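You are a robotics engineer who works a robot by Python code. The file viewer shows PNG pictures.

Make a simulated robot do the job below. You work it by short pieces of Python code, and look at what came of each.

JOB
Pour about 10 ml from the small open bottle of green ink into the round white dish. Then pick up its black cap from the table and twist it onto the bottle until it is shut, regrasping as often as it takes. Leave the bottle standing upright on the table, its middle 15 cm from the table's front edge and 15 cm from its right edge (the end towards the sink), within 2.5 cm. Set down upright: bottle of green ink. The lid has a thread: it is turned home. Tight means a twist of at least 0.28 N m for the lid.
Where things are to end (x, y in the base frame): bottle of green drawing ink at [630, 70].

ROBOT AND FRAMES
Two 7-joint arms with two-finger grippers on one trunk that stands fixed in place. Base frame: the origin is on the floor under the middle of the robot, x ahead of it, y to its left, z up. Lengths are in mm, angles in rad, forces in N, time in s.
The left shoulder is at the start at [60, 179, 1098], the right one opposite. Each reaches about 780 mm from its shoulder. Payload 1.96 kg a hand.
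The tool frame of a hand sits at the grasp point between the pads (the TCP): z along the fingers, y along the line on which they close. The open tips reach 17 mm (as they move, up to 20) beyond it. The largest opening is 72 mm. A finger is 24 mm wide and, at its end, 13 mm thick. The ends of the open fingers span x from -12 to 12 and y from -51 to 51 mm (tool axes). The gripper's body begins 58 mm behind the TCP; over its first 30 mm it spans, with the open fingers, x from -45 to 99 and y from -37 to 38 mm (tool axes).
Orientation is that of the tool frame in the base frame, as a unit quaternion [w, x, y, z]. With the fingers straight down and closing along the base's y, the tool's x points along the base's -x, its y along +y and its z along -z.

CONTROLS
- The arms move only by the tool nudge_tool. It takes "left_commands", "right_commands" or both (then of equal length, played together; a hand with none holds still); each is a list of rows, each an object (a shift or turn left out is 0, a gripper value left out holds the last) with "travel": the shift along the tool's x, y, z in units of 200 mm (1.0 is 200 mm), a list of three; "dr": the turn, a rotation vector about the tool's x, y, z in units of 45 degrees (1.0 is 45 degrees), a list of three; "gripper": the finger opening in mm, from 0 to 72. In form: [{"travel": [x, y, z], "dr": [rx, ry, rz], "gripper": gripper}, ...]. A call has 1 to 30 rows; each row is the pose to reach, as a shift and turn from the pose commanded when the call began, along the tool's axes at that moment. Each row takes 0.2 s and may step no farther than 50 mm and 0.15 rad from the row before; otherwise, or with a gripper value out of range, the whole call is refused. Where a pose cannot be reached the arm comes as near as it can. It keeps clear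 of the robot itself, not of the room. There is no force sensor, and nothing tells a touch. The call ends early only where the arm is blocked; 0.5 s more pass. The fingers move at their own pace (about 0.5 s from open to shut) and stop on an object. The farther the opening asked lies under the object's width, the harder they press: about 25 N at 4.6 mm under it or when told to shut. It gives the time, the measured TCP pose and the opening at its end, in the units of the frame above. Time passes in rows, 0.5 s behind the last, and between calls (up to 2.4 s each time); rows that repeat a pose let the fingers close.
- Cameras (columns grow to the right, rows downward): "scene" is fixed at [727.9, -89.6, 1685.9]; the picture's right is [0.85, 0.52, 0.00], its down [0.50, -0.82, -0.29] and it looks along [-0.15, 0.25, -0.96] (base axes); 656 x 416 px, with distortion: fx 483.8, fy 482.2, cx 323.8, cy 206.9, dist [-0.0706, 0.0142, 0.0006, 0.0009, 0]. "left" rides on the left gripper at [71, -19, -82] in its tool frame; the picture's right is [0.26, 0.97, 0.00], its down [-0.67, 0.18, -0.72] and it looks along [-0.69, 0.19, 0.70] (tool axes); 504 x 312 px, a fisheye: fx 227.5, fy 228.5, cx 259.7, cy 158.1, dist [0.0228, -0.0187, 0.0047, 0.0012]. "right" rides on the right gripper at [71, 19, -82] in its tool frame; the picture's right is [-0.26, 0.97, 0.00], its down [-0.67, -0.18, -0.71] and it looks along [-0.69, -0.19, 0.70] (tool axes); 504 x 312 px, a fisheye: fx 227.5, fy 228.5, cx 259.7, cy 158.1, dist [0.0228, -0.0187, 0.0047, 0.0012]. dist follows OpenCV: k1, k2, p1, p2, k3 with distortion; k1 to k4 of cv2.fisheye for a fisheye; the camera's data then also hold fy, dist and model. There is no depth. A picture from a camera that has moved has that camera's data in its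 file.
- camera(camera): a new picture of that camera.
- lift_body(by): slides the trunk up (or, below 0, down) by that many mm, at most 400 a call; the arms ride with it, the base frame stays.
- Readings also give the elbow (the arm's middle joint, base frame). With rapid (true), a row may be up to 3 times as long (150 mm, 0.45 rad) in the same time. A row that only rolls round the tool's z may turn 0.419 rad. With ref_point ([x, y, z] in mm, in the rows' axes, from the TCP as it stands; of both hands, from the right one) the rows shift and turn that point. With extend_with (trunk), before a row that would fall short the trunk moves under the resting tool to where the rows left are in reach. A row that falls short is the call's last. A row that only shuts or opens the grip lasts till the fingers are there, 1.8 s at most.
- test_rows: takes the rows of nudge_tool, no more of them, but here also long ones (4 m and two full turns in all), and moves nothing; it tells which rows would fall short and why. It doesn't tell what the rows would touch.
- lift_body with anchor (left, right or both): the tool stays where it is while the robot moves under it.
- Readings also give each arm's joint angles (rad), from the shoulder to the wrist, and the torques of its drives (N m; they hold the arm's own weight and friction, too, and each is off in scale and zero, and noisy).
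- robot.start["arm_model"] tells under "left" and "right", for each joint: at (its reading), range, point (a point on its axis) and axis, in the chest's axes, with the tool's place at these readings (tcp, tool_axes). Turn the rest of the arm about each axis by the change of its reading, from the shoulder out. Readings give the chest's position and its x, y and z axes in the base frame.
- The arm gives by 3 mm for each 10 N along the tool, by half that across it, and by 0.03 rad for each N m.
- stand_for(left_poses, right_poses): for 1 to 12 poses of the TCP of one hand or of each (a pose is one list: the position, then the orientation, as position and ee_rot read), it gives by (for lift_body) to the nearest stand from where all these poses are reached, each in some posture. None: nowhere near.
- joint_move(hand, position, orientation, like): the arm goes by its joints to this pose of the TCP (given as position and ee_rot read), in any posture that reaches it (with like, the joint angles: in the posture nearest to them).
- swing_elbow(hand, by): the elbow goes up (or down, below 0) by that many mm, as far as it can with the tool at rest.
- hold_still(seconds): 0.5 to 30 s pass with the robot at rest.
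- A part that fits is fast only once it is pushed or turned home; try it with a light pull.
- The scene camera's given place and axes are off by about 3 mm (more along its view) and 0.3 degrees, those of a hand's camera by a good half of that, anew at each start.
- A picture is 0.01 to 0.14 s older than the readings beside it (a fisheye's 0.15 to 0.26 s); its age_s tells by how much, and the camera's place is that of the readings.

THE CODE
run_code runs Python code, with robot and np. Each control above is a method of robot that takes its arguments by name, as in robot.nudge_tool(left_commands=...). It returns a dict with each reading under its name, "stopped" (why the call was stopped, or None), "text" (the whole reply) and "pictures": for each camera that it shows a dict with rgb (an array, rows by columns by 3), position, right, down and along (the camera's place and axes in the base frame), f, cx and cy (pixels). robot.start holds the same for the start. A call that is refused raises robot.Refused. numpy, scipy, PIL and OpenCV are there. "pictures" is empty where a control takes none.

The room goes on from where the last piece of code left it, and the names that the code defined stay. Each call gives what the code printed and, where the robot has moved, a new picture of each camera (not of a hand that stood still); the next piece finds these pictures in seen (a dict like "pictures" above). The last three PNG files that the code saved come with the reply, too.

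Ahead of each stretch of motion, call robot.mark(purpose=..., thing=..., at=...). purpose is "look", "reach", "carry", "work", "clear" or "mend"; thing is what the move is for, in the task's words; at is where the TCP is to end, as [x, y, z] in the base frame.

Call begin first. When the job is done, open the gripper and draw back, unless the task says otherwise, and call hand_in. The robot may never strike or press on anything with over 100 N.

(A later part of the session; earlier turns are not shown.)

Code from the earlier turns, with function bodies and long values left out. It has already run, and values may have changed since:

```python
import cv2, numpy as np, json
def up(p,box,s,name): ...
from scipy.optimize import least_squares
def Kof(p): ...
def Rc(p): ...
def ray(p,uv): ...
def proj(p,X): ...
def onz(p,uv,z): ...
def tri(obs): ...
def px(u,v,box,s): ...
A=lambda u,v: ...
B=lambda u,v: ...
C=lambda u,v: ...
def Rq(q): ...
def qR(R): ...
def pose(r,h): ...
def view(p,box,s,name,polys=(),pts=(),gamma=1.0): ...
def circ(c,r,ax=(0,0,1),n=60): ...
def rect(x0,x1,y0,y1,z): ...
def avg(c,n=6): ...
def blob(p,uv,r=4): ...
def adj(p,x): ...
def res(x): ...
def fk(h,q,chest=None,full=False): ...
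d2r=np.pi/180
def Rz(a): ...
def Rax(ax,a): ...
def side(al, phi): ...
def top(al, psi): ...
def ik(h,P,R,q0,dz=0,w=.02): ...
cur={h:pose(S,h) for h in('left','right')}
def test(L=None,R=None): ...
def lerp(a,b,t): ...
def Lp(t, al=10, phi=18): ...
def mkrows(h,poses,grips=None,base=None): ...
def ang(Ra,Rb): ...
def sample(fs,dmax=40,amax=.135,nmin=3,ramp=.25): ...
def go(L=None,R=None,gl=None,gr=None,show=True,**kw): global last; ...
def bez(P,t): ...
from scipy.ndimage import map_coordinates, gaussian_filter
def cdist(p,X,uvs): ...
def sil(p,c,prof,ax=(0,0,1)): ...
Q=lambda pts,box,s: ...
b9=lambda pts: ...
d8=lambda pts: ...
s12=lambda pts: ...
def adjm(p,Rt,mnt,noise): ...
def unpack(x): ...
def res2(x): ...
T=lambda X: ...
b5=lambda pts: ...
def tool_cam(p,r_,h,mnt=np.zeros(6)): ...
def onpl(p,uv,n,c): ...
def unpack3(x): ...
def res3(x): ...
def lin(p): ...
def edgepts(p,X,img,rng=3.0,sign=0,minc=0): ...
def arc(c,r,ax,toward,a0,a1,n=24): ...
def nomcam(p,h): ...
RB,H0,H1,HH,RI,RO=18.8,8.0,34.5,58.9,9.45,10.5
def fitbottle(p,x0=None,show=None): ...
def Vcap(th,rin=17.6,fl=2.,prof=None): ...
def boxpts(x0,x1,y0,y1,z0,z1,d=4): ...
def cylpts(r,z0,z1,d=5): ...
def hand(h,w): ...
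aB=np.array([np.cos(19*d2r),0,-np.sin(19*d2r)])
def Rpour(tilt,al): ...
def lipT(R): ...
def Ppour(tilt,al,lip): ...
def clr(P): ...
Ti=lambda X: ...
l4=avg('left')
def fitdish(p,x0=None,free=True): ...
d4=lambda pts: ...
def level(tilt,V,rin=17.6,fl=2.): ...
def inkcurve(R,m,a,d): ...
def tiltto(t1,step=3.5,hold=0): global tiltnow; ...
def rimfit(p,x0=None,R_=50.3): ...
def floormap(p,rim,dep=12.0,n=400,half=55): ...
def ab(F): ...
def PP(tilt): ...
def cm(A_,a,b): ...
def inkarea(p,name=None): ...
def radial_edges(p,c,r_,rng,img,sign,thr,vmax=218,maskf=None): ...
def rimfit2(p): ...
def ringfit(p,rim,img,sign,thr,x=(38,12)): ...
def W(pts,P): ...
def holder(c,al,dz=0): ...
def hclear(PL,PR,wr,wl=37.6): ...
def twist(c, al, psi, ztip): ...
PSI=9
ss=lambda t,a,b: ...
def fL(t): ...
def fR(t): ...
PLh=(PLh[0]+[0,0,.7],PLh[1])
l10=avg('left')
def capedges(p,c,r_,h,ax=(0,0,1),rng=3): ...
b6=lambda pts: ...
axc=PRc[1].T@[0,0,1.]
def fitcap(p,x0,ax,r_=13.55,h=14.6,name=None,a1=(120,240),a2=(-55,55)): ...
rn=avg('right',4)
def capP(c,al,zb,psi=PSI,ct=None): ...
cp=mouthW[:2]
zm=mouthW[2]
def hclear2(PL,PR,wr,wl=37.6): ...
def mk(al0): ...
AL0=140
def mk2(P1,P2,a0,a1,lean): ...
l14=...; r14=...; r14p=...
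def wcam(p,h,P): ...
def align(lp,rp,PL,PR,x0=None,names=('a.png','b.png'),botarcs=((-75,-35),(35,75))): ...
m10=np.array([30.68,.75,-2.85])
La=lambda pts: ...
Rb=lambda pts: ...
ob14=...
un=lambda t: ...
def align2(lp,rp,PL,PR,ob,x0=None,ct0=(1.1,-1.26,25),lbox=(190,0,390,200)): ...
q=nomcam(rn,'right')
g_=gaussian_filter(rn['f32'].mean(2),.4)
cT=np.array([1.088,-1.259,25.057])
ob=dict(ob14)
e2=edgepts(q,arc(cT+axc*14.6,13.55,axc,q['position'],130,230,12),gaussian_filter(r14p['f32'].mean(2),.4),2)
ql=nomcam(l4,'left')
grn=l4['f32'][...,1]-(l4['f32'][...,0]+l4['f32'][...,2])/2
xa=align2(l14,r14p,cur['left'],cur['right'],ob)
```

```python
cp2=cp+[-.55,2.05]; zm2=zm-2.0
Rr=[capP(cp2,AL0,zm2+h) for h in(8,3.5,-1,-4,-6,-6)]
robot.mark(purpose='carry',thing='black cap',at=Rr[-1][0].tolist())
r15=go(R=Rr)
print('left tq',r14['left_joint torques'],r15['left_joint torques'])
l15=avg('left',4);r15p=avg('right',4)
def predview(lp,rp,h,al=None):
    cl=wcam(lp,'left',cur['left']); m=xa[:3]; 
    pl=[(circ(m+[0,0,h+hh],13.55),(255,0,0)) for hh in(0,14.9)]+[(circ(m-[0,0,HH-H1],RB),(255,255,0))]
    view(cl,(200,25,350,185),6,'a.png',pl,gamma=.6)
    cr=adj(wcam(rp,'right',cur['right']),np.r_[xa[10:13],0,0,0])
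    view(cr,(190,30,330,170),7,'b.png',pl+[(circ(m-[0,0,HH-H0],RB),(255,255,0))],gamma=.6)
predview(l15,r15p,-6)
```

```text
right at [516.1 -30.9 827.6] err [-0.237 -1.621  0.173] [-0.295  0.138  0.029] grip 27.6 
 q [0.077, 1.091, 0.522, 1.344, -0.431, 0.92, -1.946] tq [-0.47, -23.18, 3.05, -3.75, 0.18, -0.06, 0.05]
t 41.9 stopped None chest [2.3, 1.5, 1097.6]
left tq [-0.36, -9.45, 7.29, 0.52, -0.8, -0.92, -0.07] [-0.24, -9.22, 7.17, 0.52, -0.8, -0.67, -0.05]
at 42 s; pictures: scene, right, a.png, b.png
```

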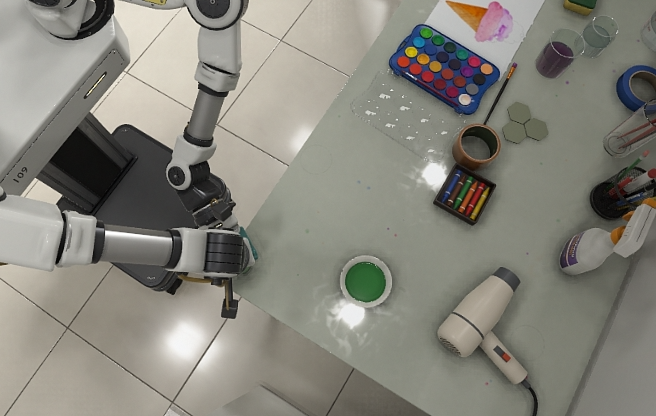

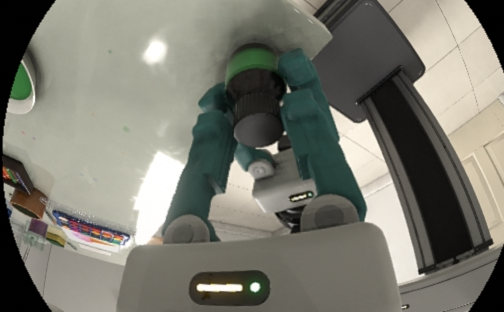

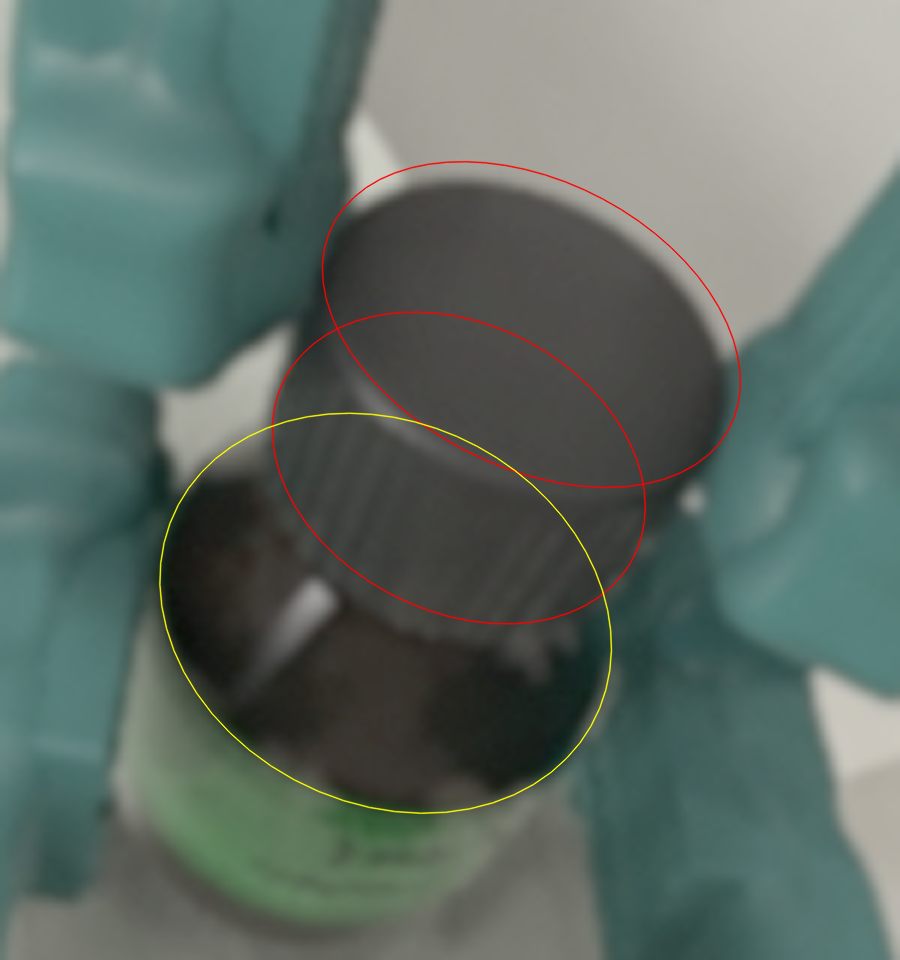

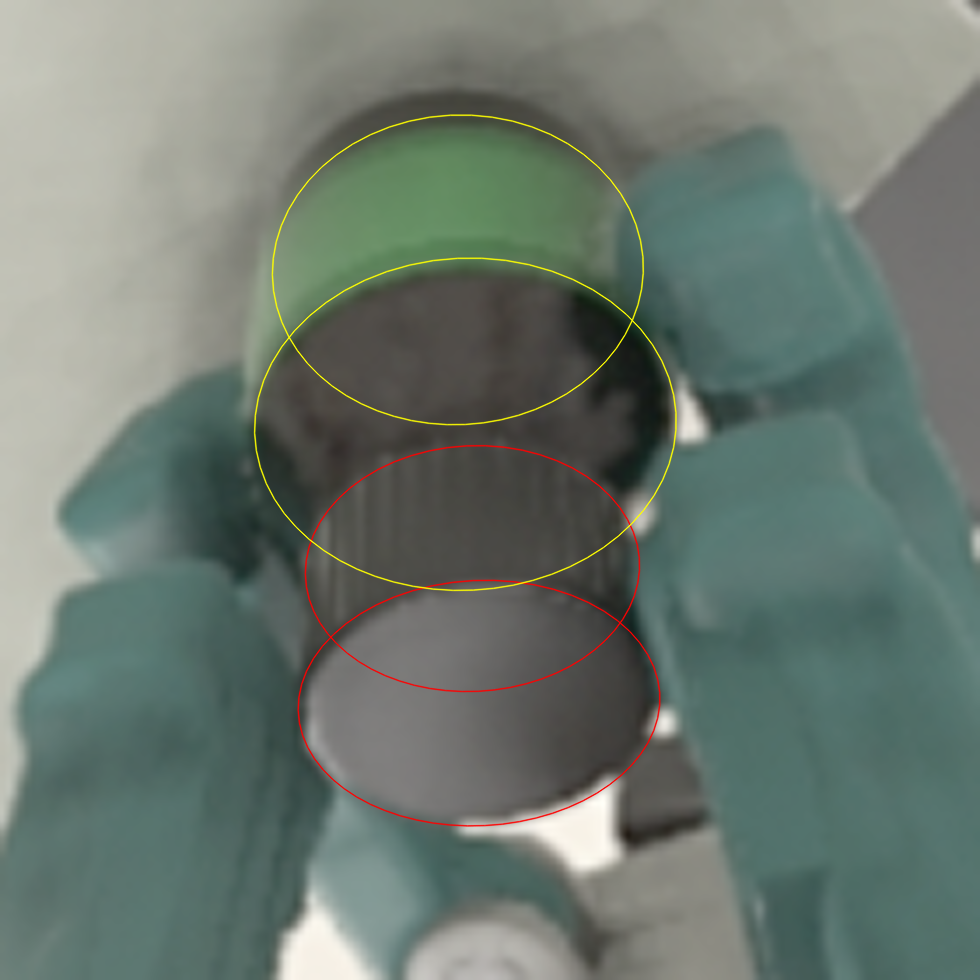

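```python
def autoob(lp,rp,PL,PR,x,rng=3,ltop=(125,235),rcap=True):
    cl=wcam(lp,'left',PL); cr=adj(wcam(rp,'right',PR),np.r_[x[10:13],0,0,0]); m,a,c,b=x[:3],un(x[3:5]),x[5:8],un(x[8:10]); r_,h=x[13:15]
    gl=gaussian_filter(lp['f32'].mean(2),.4); gn=lambda p:gaussian_filter(p['f32'][...,1]-(p['f32'][...,0]+p['f32'][...,2])/2,.4)
    o={}; L,R_=cl['position'],cr['position']
    o['Ltop']=edgepts(cl,arc(c+b*h,r_,b,L,*ltop,14),gl,rng,minc=6)
    o['Llab1']=edgepts(cl,arc(m-a*(HH-H1),RB,a,L,-55,55,10),gn(lp),rng)
    o['Rlab1']=edgepts(cr,arc(m-a*(HH-H1),RB,a,R_,-55,45,12),gn(rp),rng)
    o['Rlab0']=edgepts(cr,arc(m-a*(HH-H0),RB,a,R_,-45,35,10),gn(rp),rng)
    if rcap: o['Rtop']=ob['Rtop']; o['Rbot']=ob['Rbot']
    return {k:v for k,v in o.items() if len(v)}
x=xa.copy(); x[5:8]=xa[:3]+[0,0,-7.3]; x[12]-=1.3
for i in range(2): x=align2(l15,r15p,cur['left'],cur['right'],autoob(l15,r15p,cur['left'],cur['right'],x),x,lbox=(200,20,400,220))
x15=x
```

```text
cap-mouth [-0.492  0.675 -7.689] tilts [ 0.088 -0.756] [-0.113 -0.28 ] shift [ 1.061 -5.524  3.31 ] r,h [13.694 15.376] res 0.4071111063175629 cap in R [-0.531 -1.79  27.768]
sd [0.378 0.419 0.438 0.017 0.018]
cap-mouth [-0.476  0.665 -7.681] tilts [ 0.095 -0.708] [-0.139 -0.332] shift [ 1.071 -5.531  3.327] r,h [13.699 15.369] res 0.40293708849803583 cap in R [-0.546 -1.798 27.782]
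sd [0.375 0.41  0.437 0.017 0.018]
at 42 s; pictures: a.png, b.png
```

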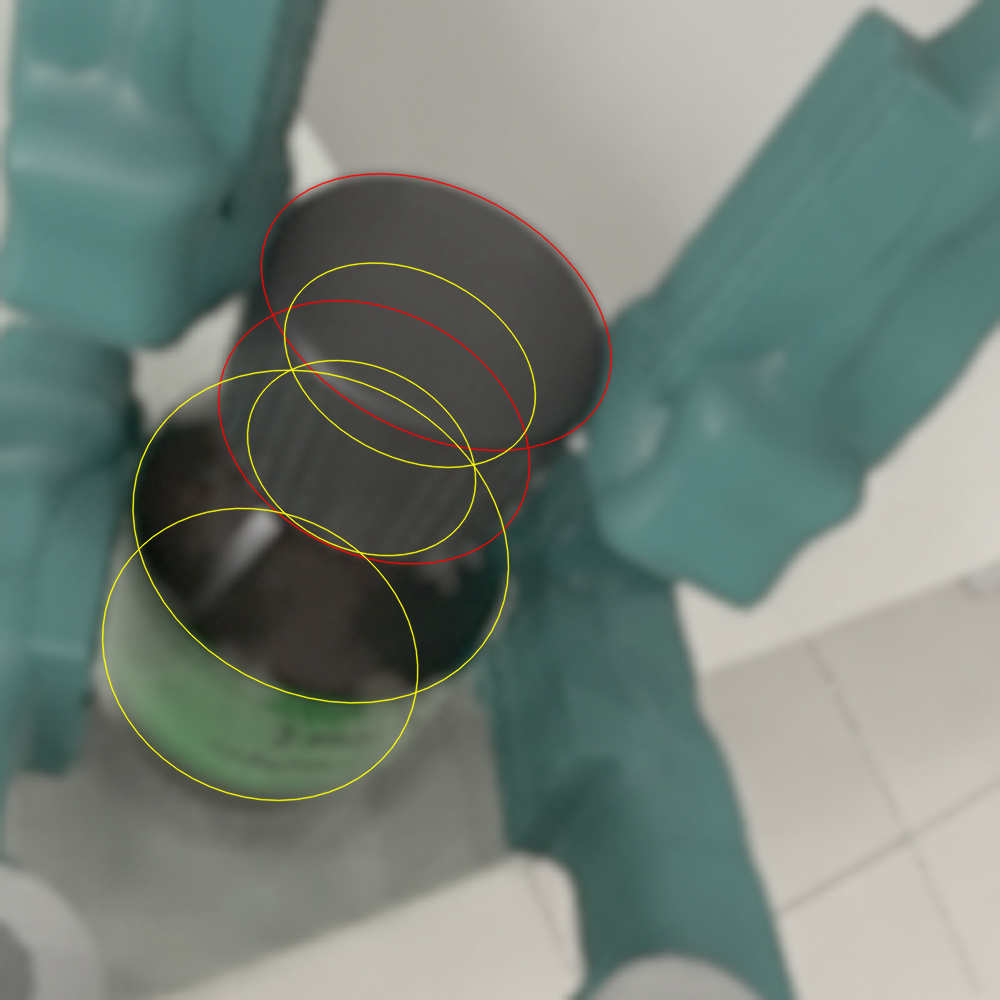

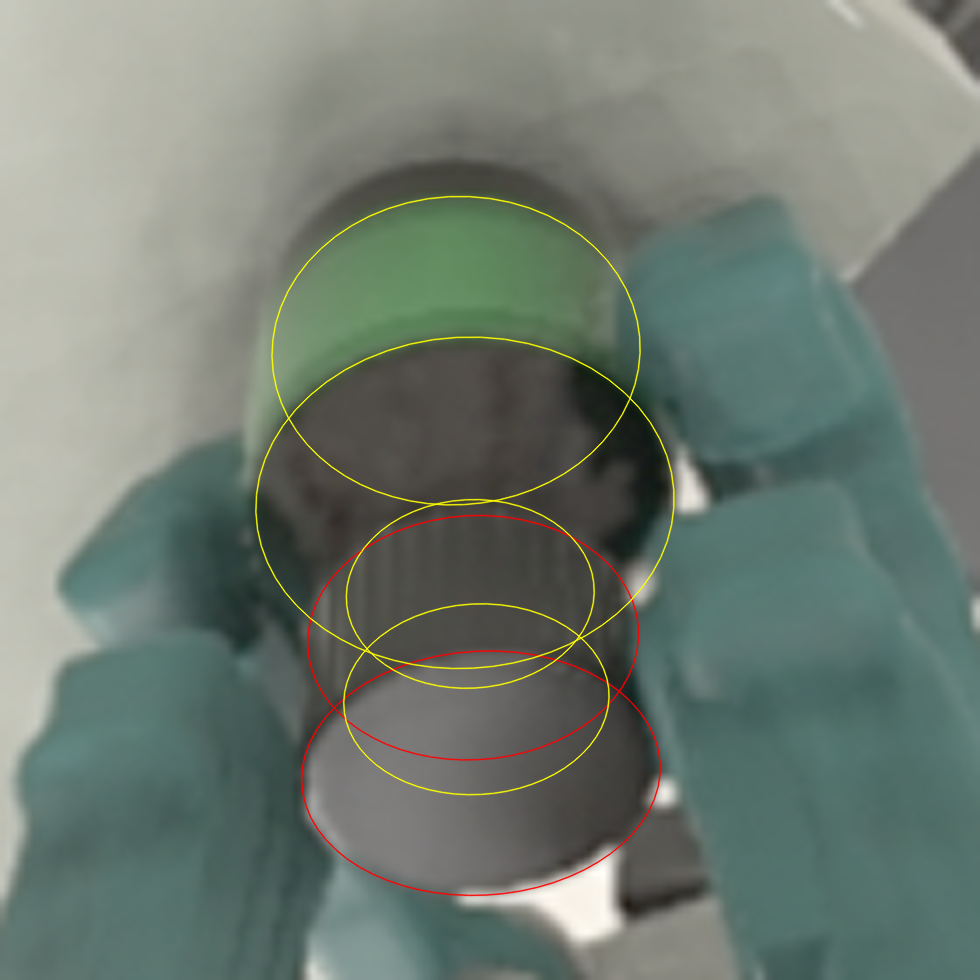

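```python
cp2=cp2+[.25,-.35]
Rr=[capP(cp2,AL0,zm2+h) for h in(-8,-9.5,-9.5)]
r16=go(R=Rr)
print('left tq',r16['left_joint torques'])
l16=avg('left',4);r16p=avg('right',4)
def capdrop(lp,x):
    cl=wcam(lp,'left',cur['left']); gl=gaussian_filter(lp['f32'].mean(2),.4); c=xa[:3]+[0,0,x]
    for rng in(7,2.5):
        e=edgepts(cl,arc(c+[0,0,14.9],13.55,[0,0,1],cl['position'],140,220,14),gl,rng,minc=6)
        o_=least_squares(lambda z:cdist(cl,circ(xa[:3]+[0,0,z[0]+14.9],13.55,n=120),e),[x],loss='cauchy',f_scale=.5); x=o_.x[0]; c=xa[:3]+[0,0,x]
    return round(x,2)
print(capdrop(l15,-7.5),capdrop(l16,-10))
predview(l16,r16p,-11)
```

```text
right at [516.6 -29.5 825.8] err [0.013 0.129 1.873] [-0.148  0.207  0.024] grip 27.6 
 q [0.077, 1.098, 0.524, 1.335, -0.429, 0.923, -1.95] tq [-0.68, -19.67, 2.13, -3.69, -0.08, -0.28, 0.07]
t 42.6 stopped None chest [2.0, 1.6, 1097.6]
left tq [-1.29, -10.45, 8.3, 1.25, -1.12, -0.82, 0.02]
-7.6 -9.35
at 43 s; pictures: scene, a.png, b.png
```

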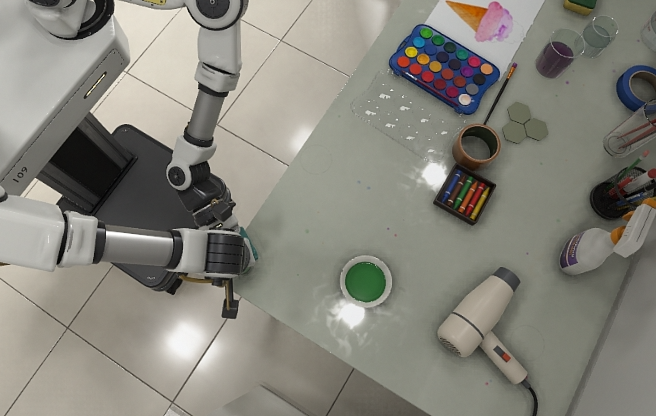

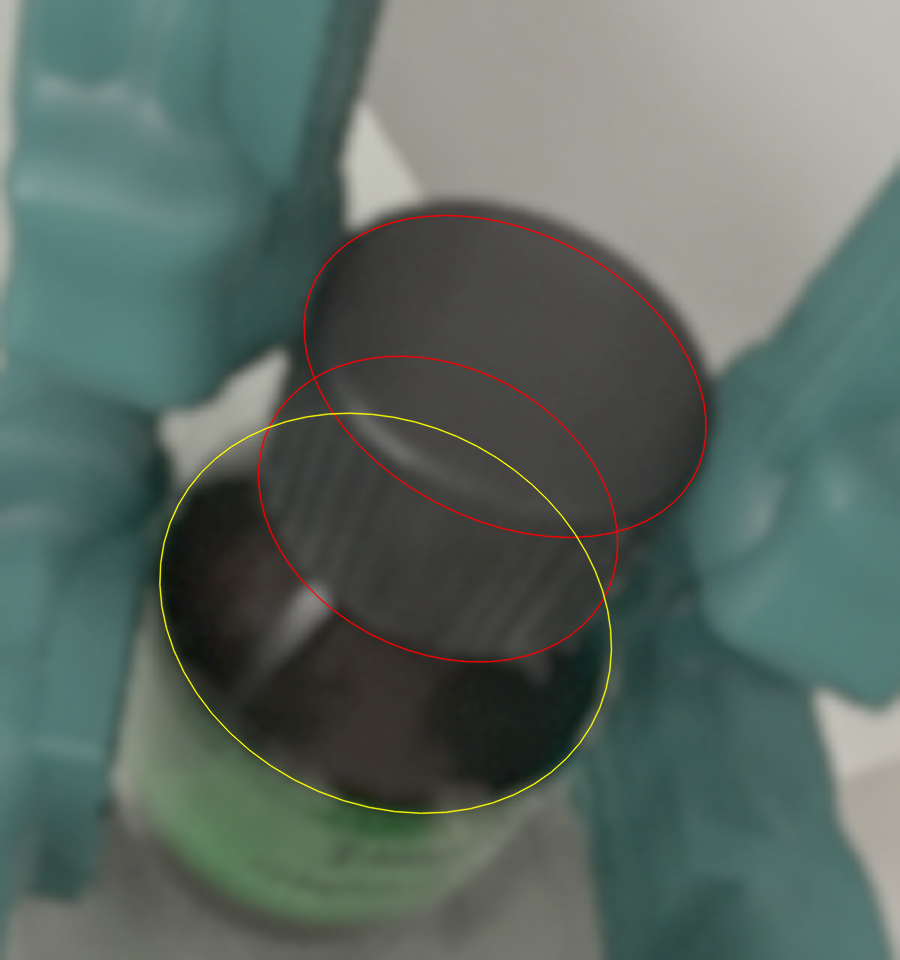

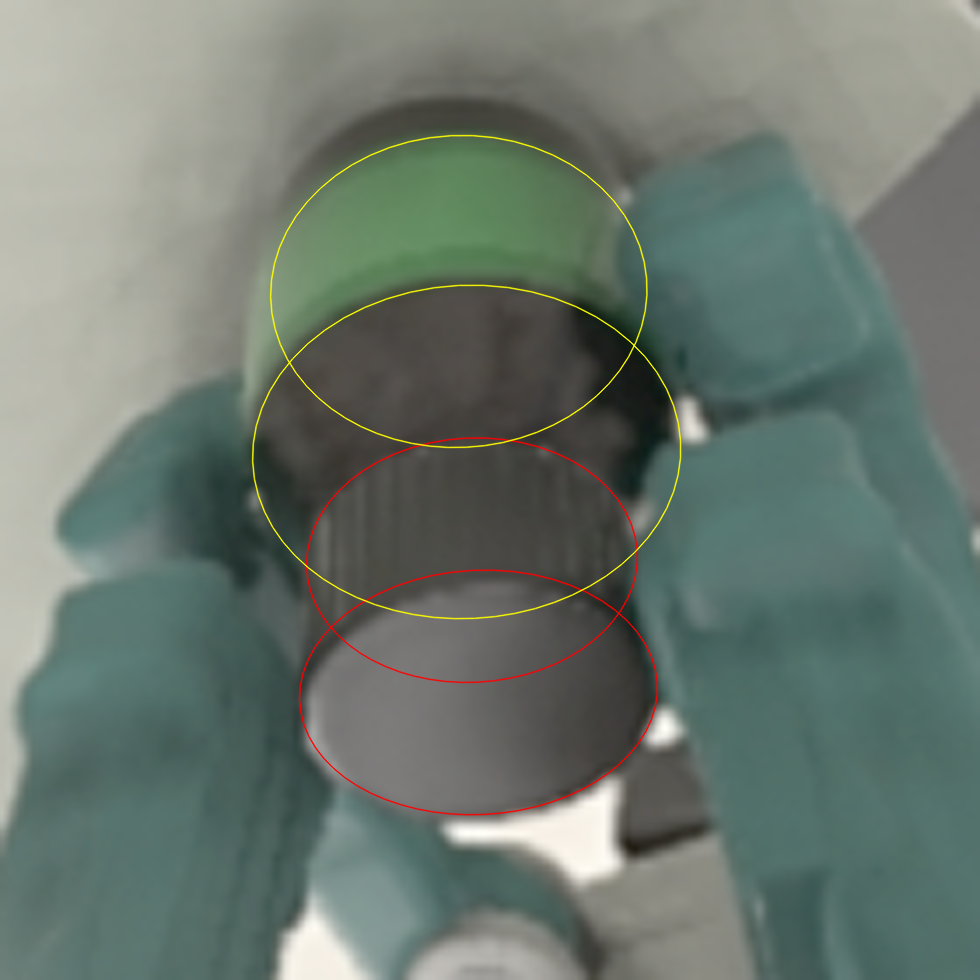

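```python
def stroke(a0,a1,z0,z1,psi=PSI,ct=None,c=None,step=8.3):
    n=int(np.ceil(abs(a1-a0)/step))+1; w=np.ones(n); w[[0,-1]]=.5; s=np.cumsum(w)/w.sum()
    return [capP(cp2 if c is None else c,a0+(a1-a0)*t,z0+(z1-z0)*t,psi,ct) for t in s]
Rr=stroke(140,35,zm2-9.5,zm2-10.0); Rr.append(Rr[-1]); tt_=test(None,Rr); print(len(Rr),tt_)
robot.mark(purpose='work',thing='twist black cap onto the bottle',at=Rr[-1][0].tolist())
r17=go(R=Rr)
print('left tq',r17['left_joint torques'],r17['left_grip_width'])
l17=avg('left',4);r17p=avg('right',4)
view(l17,(160,0,420,220),4,'a.png',[(circ(xa[:3]+[0,0,-9.3+hh],13.55),(255,0,0)) for hh in(0,14.9)] and [],gamma=.6)
view(wcam(l17,'left',cur['left']),(200,25,350,185),6,'b.png',[(circ(xa[:3]+[0,0,-9.3+hh],13.55),(255,0,0)) for hh in(0,14.9)],gamma=.6)
view(r17p,(140,20,400,260),4,'c.png',gamma=.6)
```

```text
15 every row is in reach
right at [511.1 -29.4 825.2] err [-1.01   0.033  1.773] [ 0.452 -0.116 -0.069] grip 27.6 
 q [-0.241, 0.878, 0.07, 1.628, 0.01, 0.48, -0.339] tq [-0.82, -19.31, 0.23, -3.09, 0.01, -0.35, 0.09]
t 45.8 stopped None chest [1.9, 1.7, 1097.6]
left tq [-0.63, -10.13, 8.8, 1.53, -1.38, -1.26, -0.13] 37.6
at 46 s; pictures: scene, right, a.png, b.png, c.png
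```

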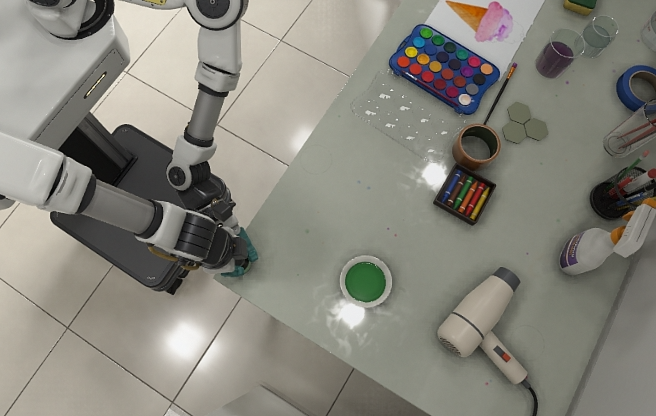

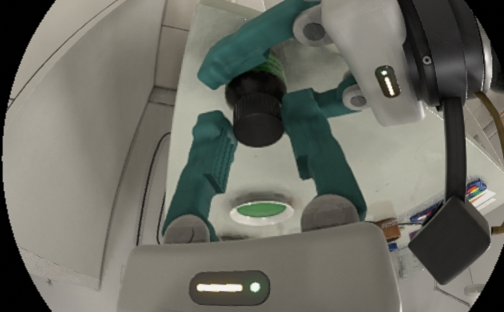

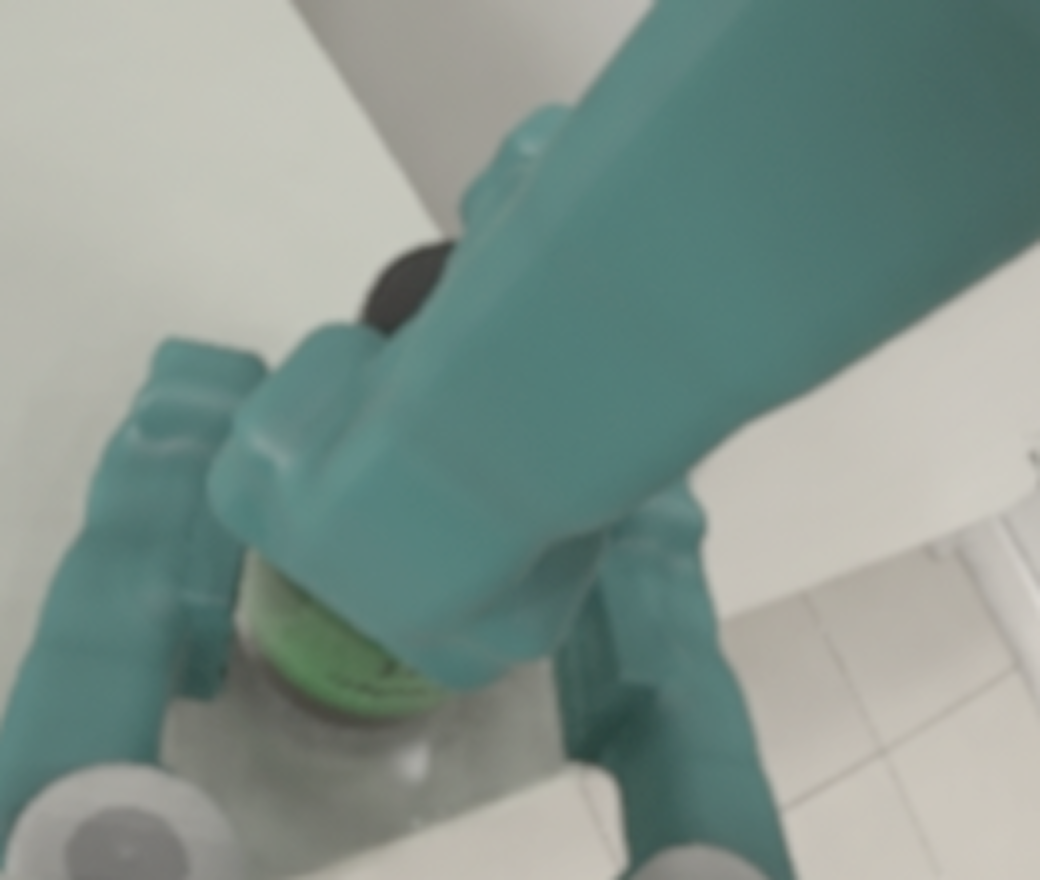

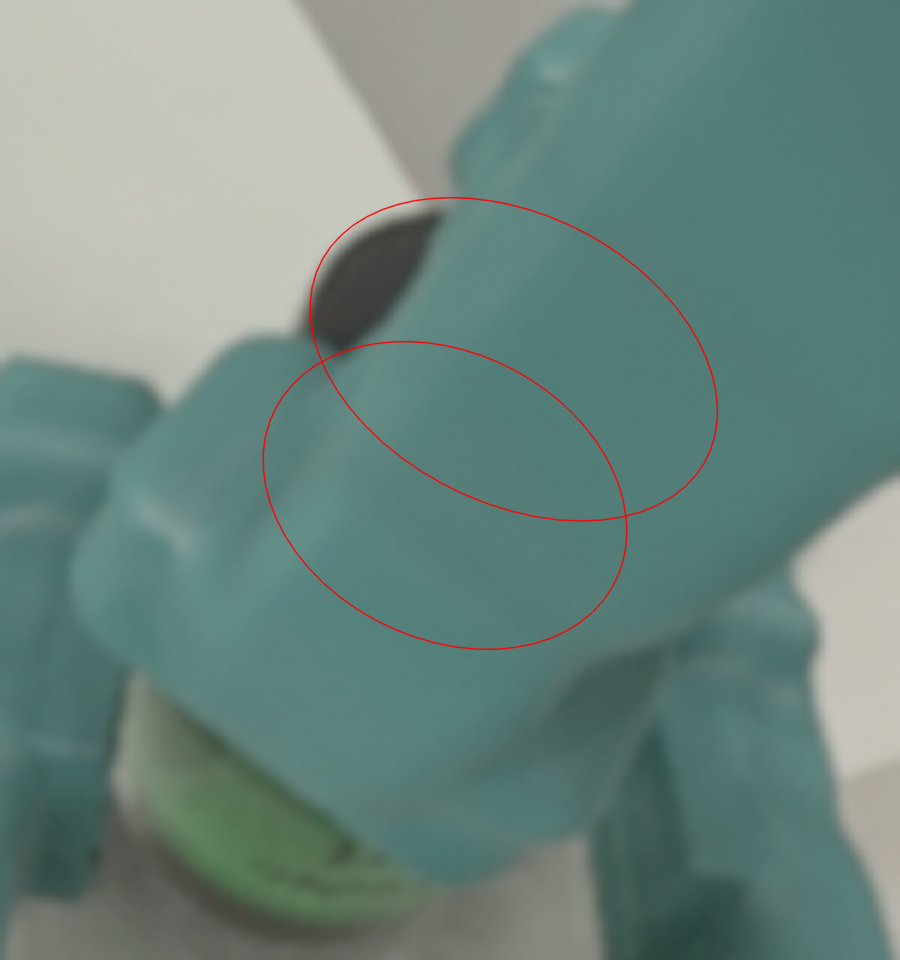

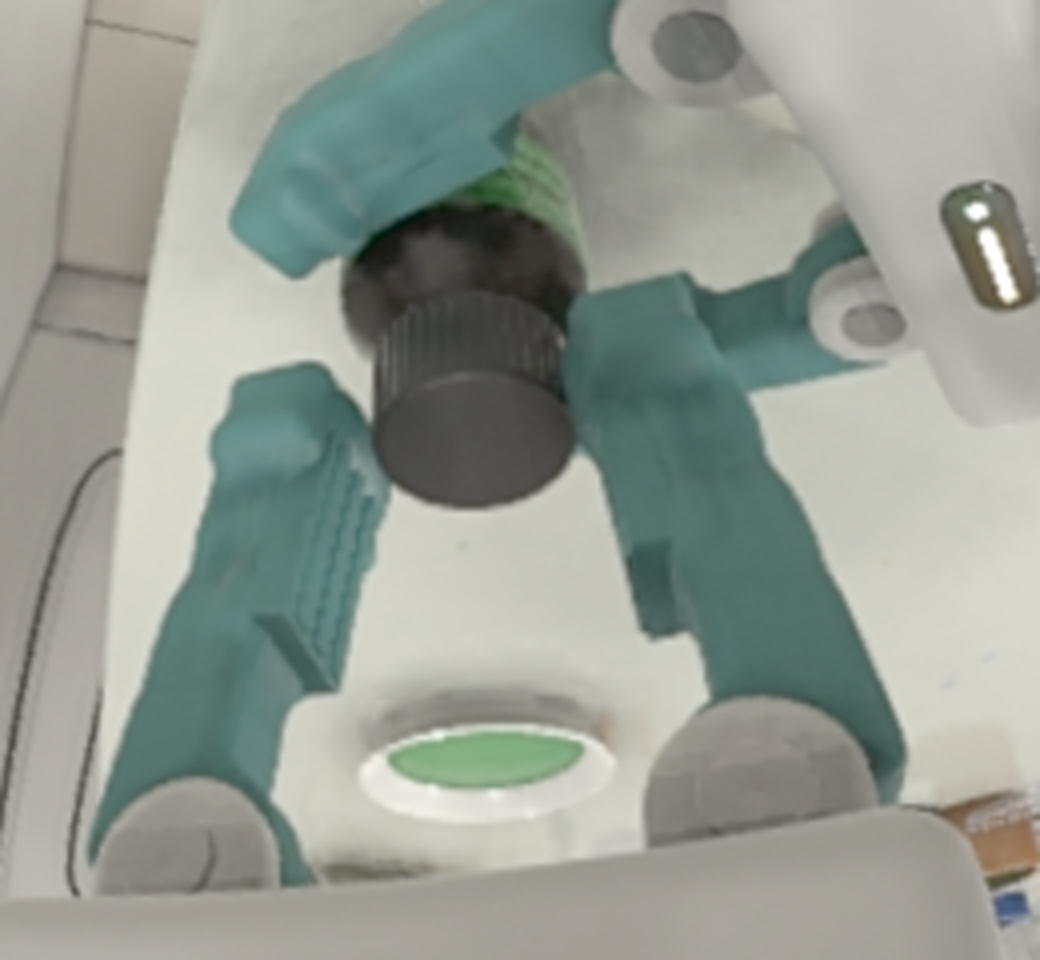

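```python
cr=adj(wcam(r17p,'right',cur['right']),np.r_[-cur['right'][1]@[0,-1.26,0]+[0,-1,3],0,0,0])
q=nomcam({}, 'left'); Rcam=np.stack([q['right'],q['down'],q['along']],1)
cube=[W(rect(-14,14,-14,14,z)@Rcam.T+q['position'],cur['left']) for z in(-26,1)]
view(cr,(300,0,504,300),3,'a.png',[(np.concatenate([np.linspace(a,b,8) for a,b in zip(c_,c_[1:])]),(255,0,0)) for c_ in cube],gamma=.6)
def ct_for(psi): return np.array([0,0,17.])+8.1*np.array([np.sin(psi*d2r),0,np.cos(psi*d2r)])
print(ct_for(9))
for psi in(6,5,4):
  for a1 in(170,185,195):
    Rr=[capP(cp2,a,zm2-7,p_,ct_for(p_)) for a,p_ in zip(np.linspace(35,a1,12)[1:],np.interp(np.arange(11),[0,5],[9,psi]))]
    print(psi,a1,test(None,Rr))
for psi in(6,5,4):
    print(psi,[ (a,hclear2(PLh,capP(cp2,a,zm2-10.5,psi,ct_for(psi)),40)['cam'][0],hclear2(PLh,capP(cp2,a,zm2-10.5,psi,ct_for(psi)),40)['fing'][0]) for a in range(185,30,-15)])
```

```text
[ 1.267  0.    25.   ]
6 170 every row is in reach
6 185 every row is in reach
6 195 every row is in reach
5 170 every row is in reach
5 185 every row is in reach
5 195 every row is in reach
4 170 every row is in reach
4 185 every row is in reach
4 195 every row is in reach
6 [(185, 13.9, 5.7), (170, 7.2, 7.7), (155, 9.6, 9.9), (140, 10.4, 8.8), (125, 8.2, 6.5), (110, 9.1, 6.3), (95, 14.8, 5.3), (80, 11.1, 5.0), (65, 8.3, 5.7), (50, 8.8, 6.4), (35, 6.7, 5.9)]
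5 [(185, 13.7, 5.5), (170, 5.9, 7.5), (155, 8.1, 9.8), (140, 8.8, 8.6), (125, 6.7, 6.3), (110, 8.2, 6.3), (95, 14.1, 5.4), (80, 10.2, 5.2), (65, 8.4, 5.6), (50, 8.8, 6.3), (35, 6.6, 5.8)]
4 [(185, 13.6, 5.3), (170, 4.8, 7.3), (155, 6.6, 9.7), (140, 7.3, 8.4), (125, 5.2, 6.1), (110, 7.0, 6.2), (95, 13.3, 5.6), (80, 9.3, 5.4), (65, 8.3, 5.6), (50, 8.9, 6.2), (35, 6.7, 5.7)]
at 46 s; pictures: scene, a.png
```

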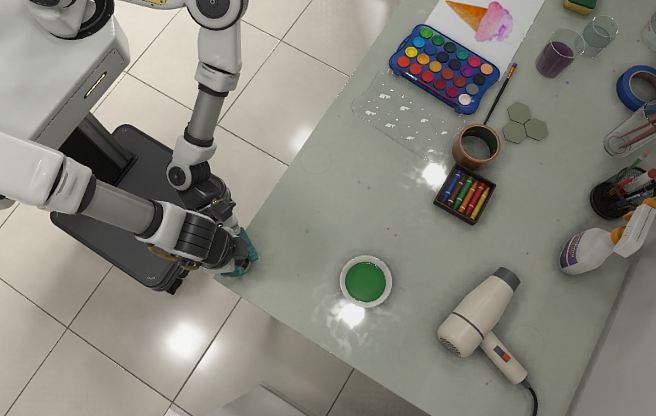

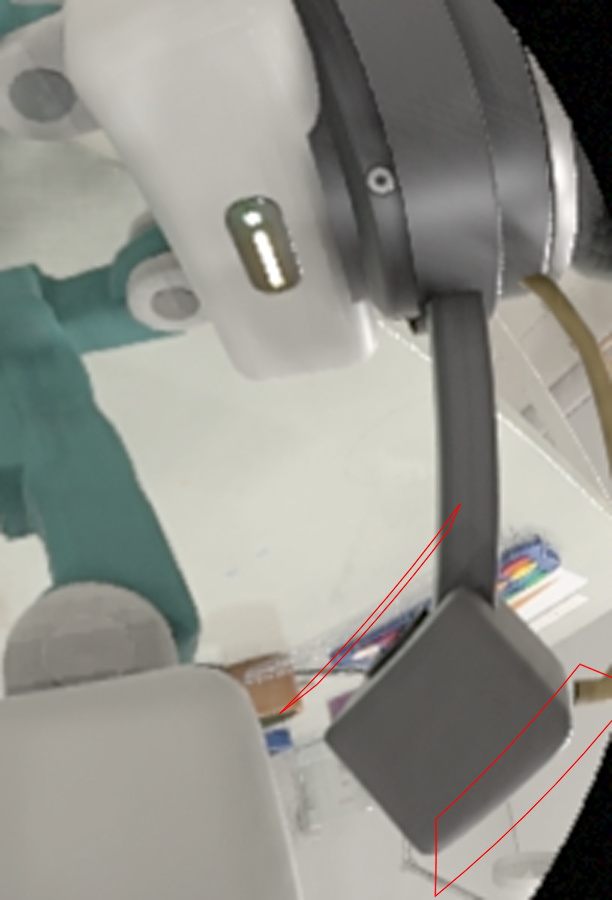

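```python
PS2=5; CT2=ct_for(PS2)
def rewind(a0,a1,z0,z1,psi0,psi1,op=39):
    n=int(np.ceil(abs(a1-a0)/8.2))+1; w=np.ones(n); w[[0,-1]]=.5; s=np.cumsum(w)/w.sum(); P=[capP(cp2,a0,z0,psi0,ct_for(psi0))]*2; G=[op,op]
    for t in s:
        psi=psi0+(psi1-psi0)*ss(t,0,.5); P.append(capP(cp2,a0+(a1-a0)*t,z0+(z1-z0)*t+2.0*np.sin(np.pi*t),psi,ct_for(psi))); G.append(op)
    return P,G
Rr,G=rewind(35,192,zm2-9.0,zm2-10,9,PS2); Rr+=[Rr[-1]]; G+=[35]
print(len(Rr),test(None,Rr))
robot.mark(purpose='reach',thing='black cap',at=Rr[-1][0].tolist())
r18=go(R=Rr,gr=G)
print('left tq',r18['left_joint torques'],r18['left_grip_width'])
l18=avg('left',4);r18p=avg('right',4)
view(wcam(l18,'left',cur['left']),(200,25,350,185),6,'b.png',[(circ(xa[:3]+[0,0,-10.5+hh],13.55),(255,0,0)) for hh in(0,14.9)],gamma=.6)
ax2=cur['right'][1].T@[0,0,1.]
view(nomcam(r18p,'right'),(170,30,350,190),6,'a.png',[(circ(CT2+[0,-1.26,0]+ax2*hh,13.55,ax2),(255,0,0)) for hh in(0,14.6)],gamma=.6)
```

```text
24 every row is in reach
right at [515.6 -27.7 824.4] err [-0.273 -0.195  0.802] [0.142 0.435 0.176] grip 35.3 
 q [0.045, 1.107, 0.552, 1.339, -0.6, 0.958, -2.707] tq [-0.62, -22.88, 2.82, -3.54, 0.02, 0.04, 0.12]
t 51.2 stopped None chest [2.3, 1.6, 1097.3]
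left tq [-0.44, -9.97, 7.49, 0.72, -0.76, -0.86, -0.08] 37.6
at 51 s; pictures: scene, right, b.png, a.png
```

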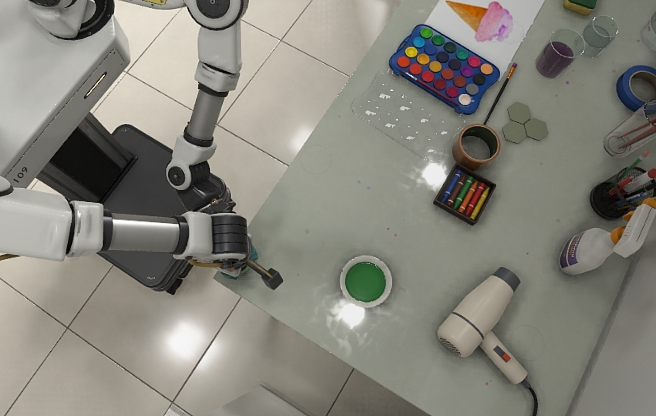

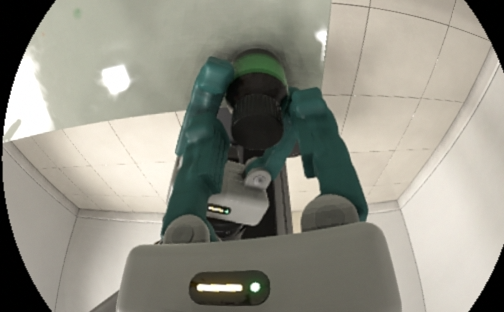

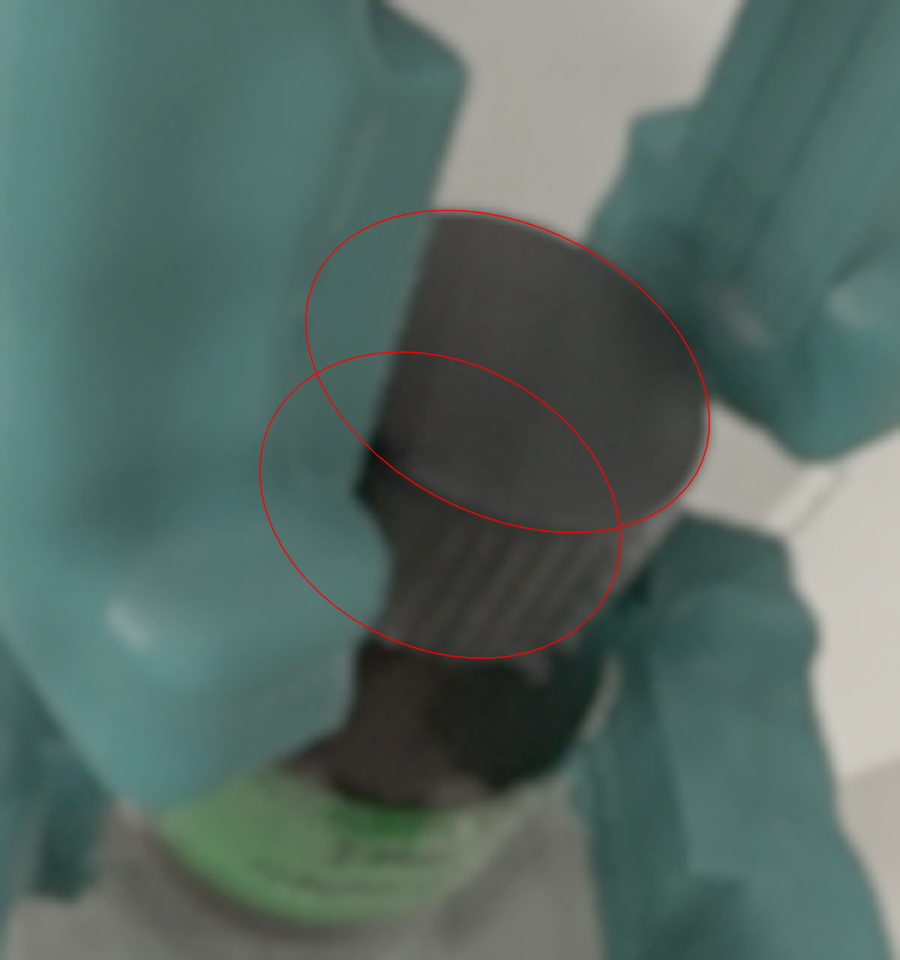

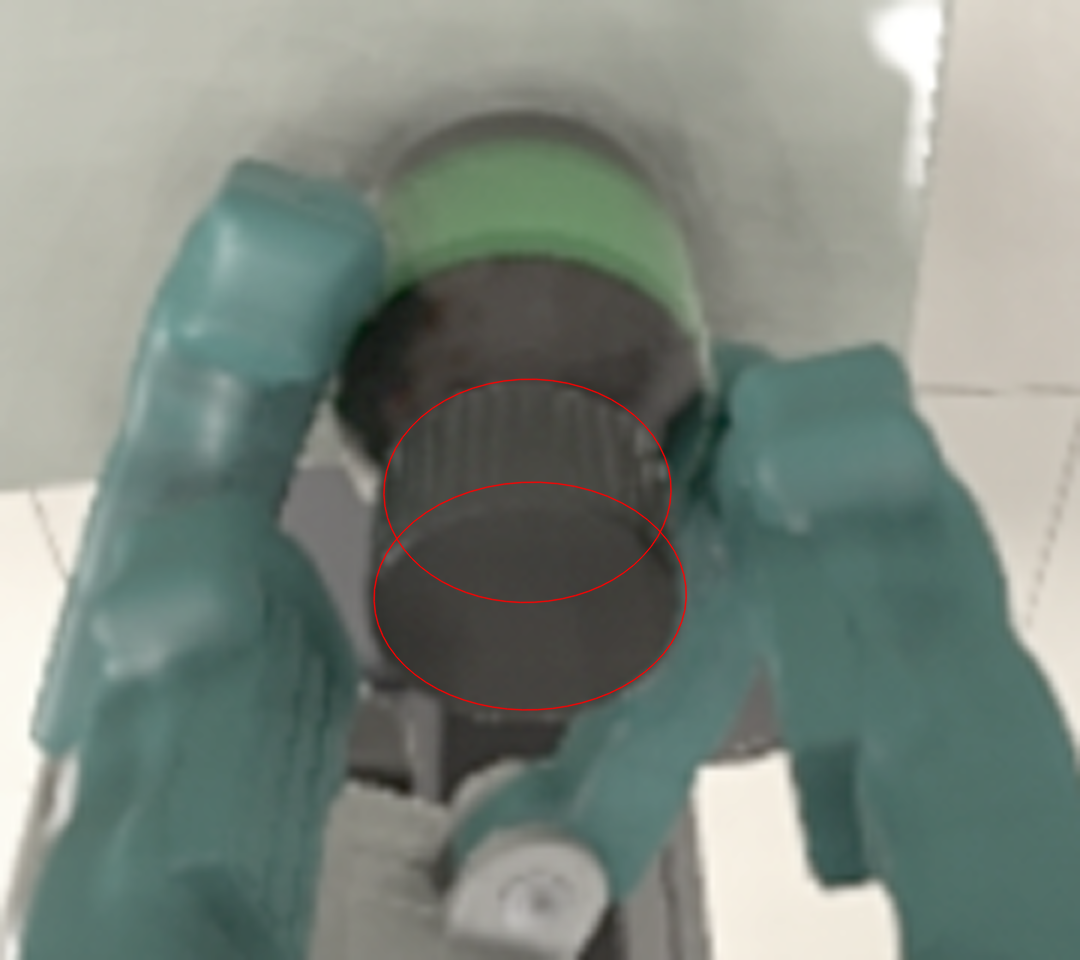

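```python
robot.mark(purpose='work',thing='twist black cap onto the bottle',at=capP(cp2,35,zm2-12,PS2,CT2)[0].tolist())
st=stroke(192,85,zm2-10,zm2-11.6,PS2,CT2)
Rr=[cur['right']]*2+st; print(test(None,Rr))
r19=go(R=Rr,gr=[0]*len(Rr))
print('left tq',r19['left_joint torques'],r19['left_grip_width'])
l19=avg('left',3);r19p=avg('right',3)
view(wcam(l19,'left',cur['left']),(200,25,350,185),6,'b.png',[(circ(xa[:3]+[0,0,-11.8+hh],13.55),(255,0,0)) for hh in(0,14.9)],gamma=.6)
view(nomcam(r19p,'right'),(170,30,350,190),6,'a.png',[(circ(CT2+[0,-1.26,0]+ax2*hh,13.55,ax2),(255,0,0)) for hh in(0,14.6)],gamma=.6)
```

```text
every row is in reach
right at [513.5 -30.1 822.5] err [-0.794 -0.811  0.502] [0.199 0.203 0.143] grip 27.6 
 q [-0.12, 0.96, 0.223, 1.489, -0.155, 0.681, -1.121] tq [-0.45, -22.68, 0.84, -4.19, -0.04, -0.05, 0.13]
t 55.0 stopped None chest [2.2, 1.6, 1097.3]
left tq [0.33, -10.43, 7.19, 0.78, -0.67, -0.98, -0.03] 37.6
at 55 s; pictures: scene, right, b.png, a.png
```

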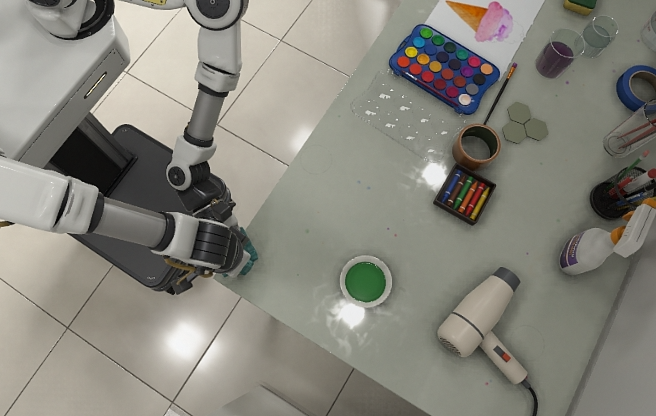

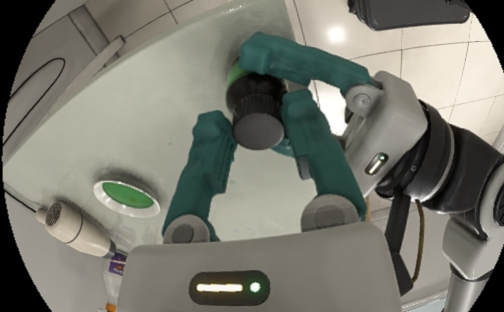

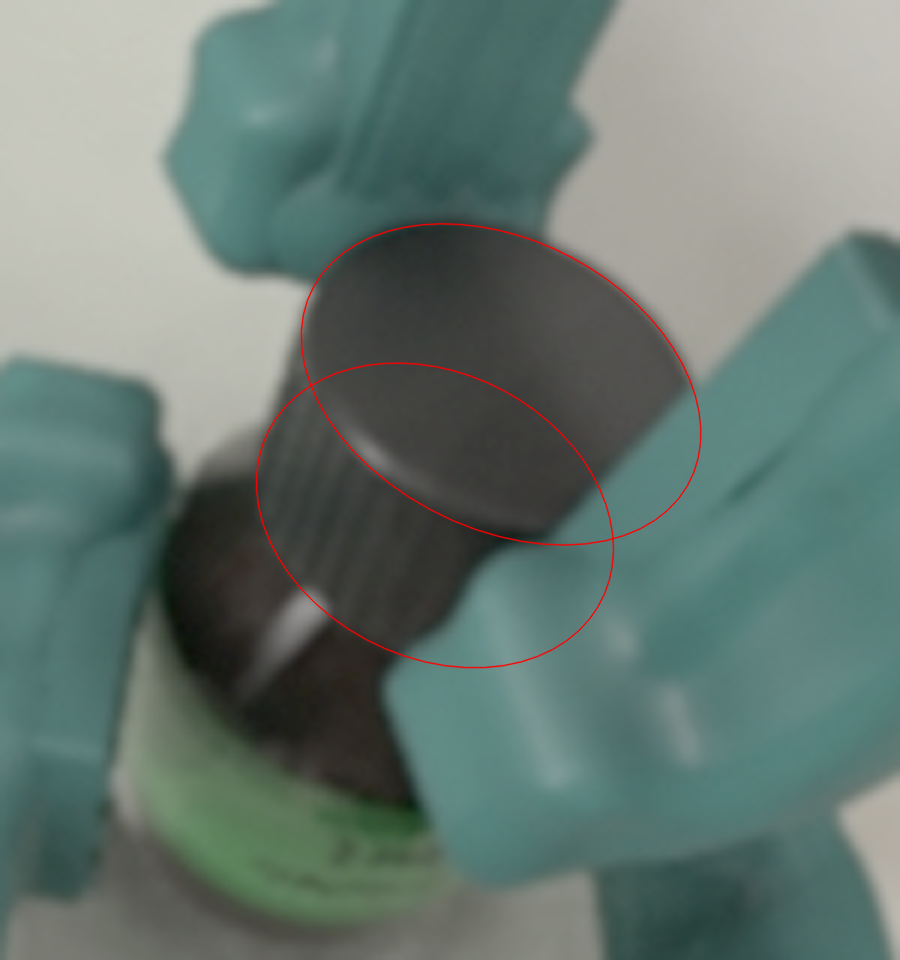

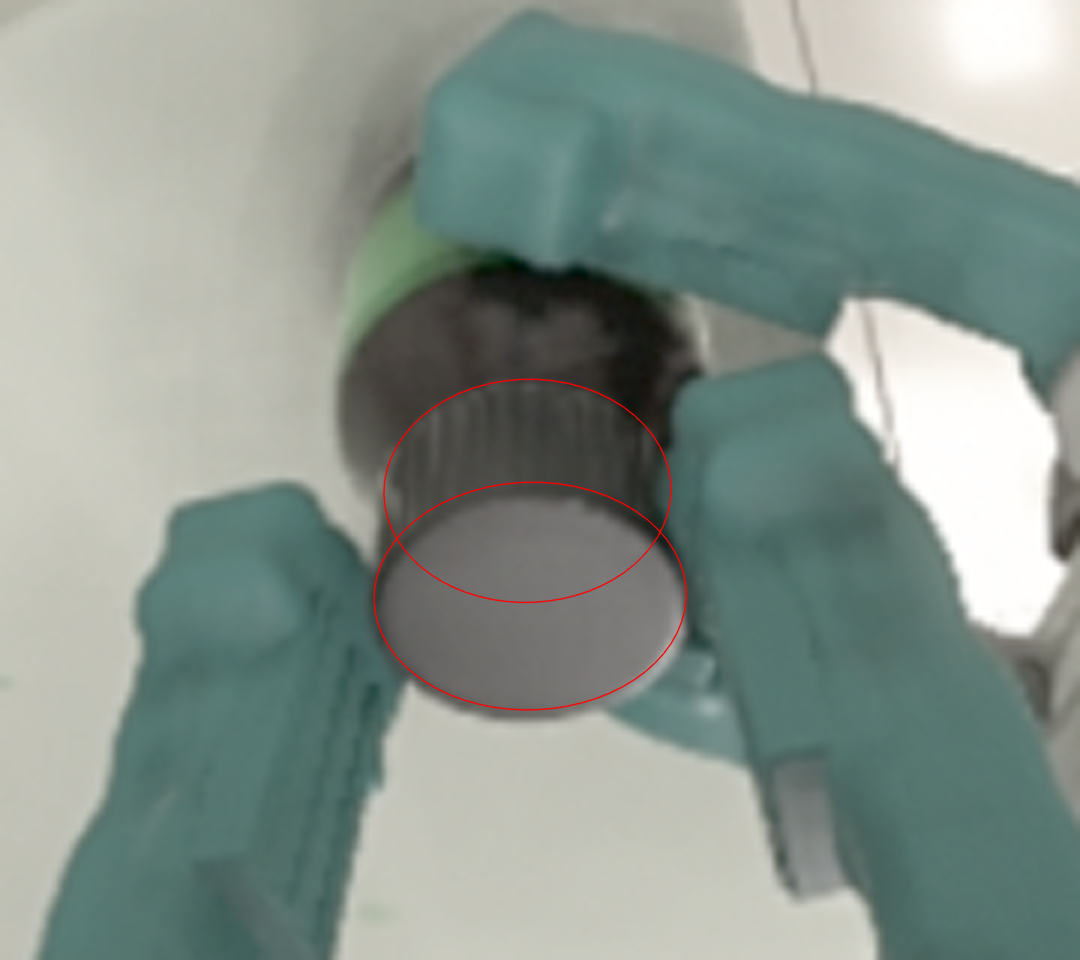

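```python
Rr=stroke(85,30,zm2-11.6,zm2-12.3,PS2,CT2); Rr.append(Rr[-1]); print(test(None,Rr),hclear2(PLh,Rr[-1],27.6))
r20=go(R=Rr)
print('left tq',r20['left_joint torques'],r20['left_grip_width'])
l20=avg('left',3);r20p=avg('right',3)
view(wcam(l20,'left',cur['left']),(200,25,350,205),5,'b.png',[(circ(xa[:3]+[0,0,-12.4+hh],13.55),(255,0,0)) for hh in(0,14.9)],gamma=.6)
view(nomcam(r20p,'right'),(170,30,350,190),6,'a.png',gamma=.6)
```

```text
every row is in reach {'cam': (5.3, 'body'), 'brk': (26.5, 'body'), 'fing': (6.0, 'fing'), 'body': (22.5, 'fing')}
right at [510.1 -29.  822. ] err [-3.04  -0.446  0.702] [ 0.269  0.206 -0.049] grip 27.6 
 q [-0.332, 0.916, -0.028, 1.552, 0.08, 0.59, -0.272] tq [0.61, -22.7, -0.71, -3.88, -0.13, -0.24, 0.2]
t 57.1 stopped None chest [2.1, 1.7, 1097.3]
left tq [0.35, -10.56, 6.24, 0.48, -0.48, -1.25, -0.03] 36.3
at 57 s; pictures: scene, right, b.png, a.png
```

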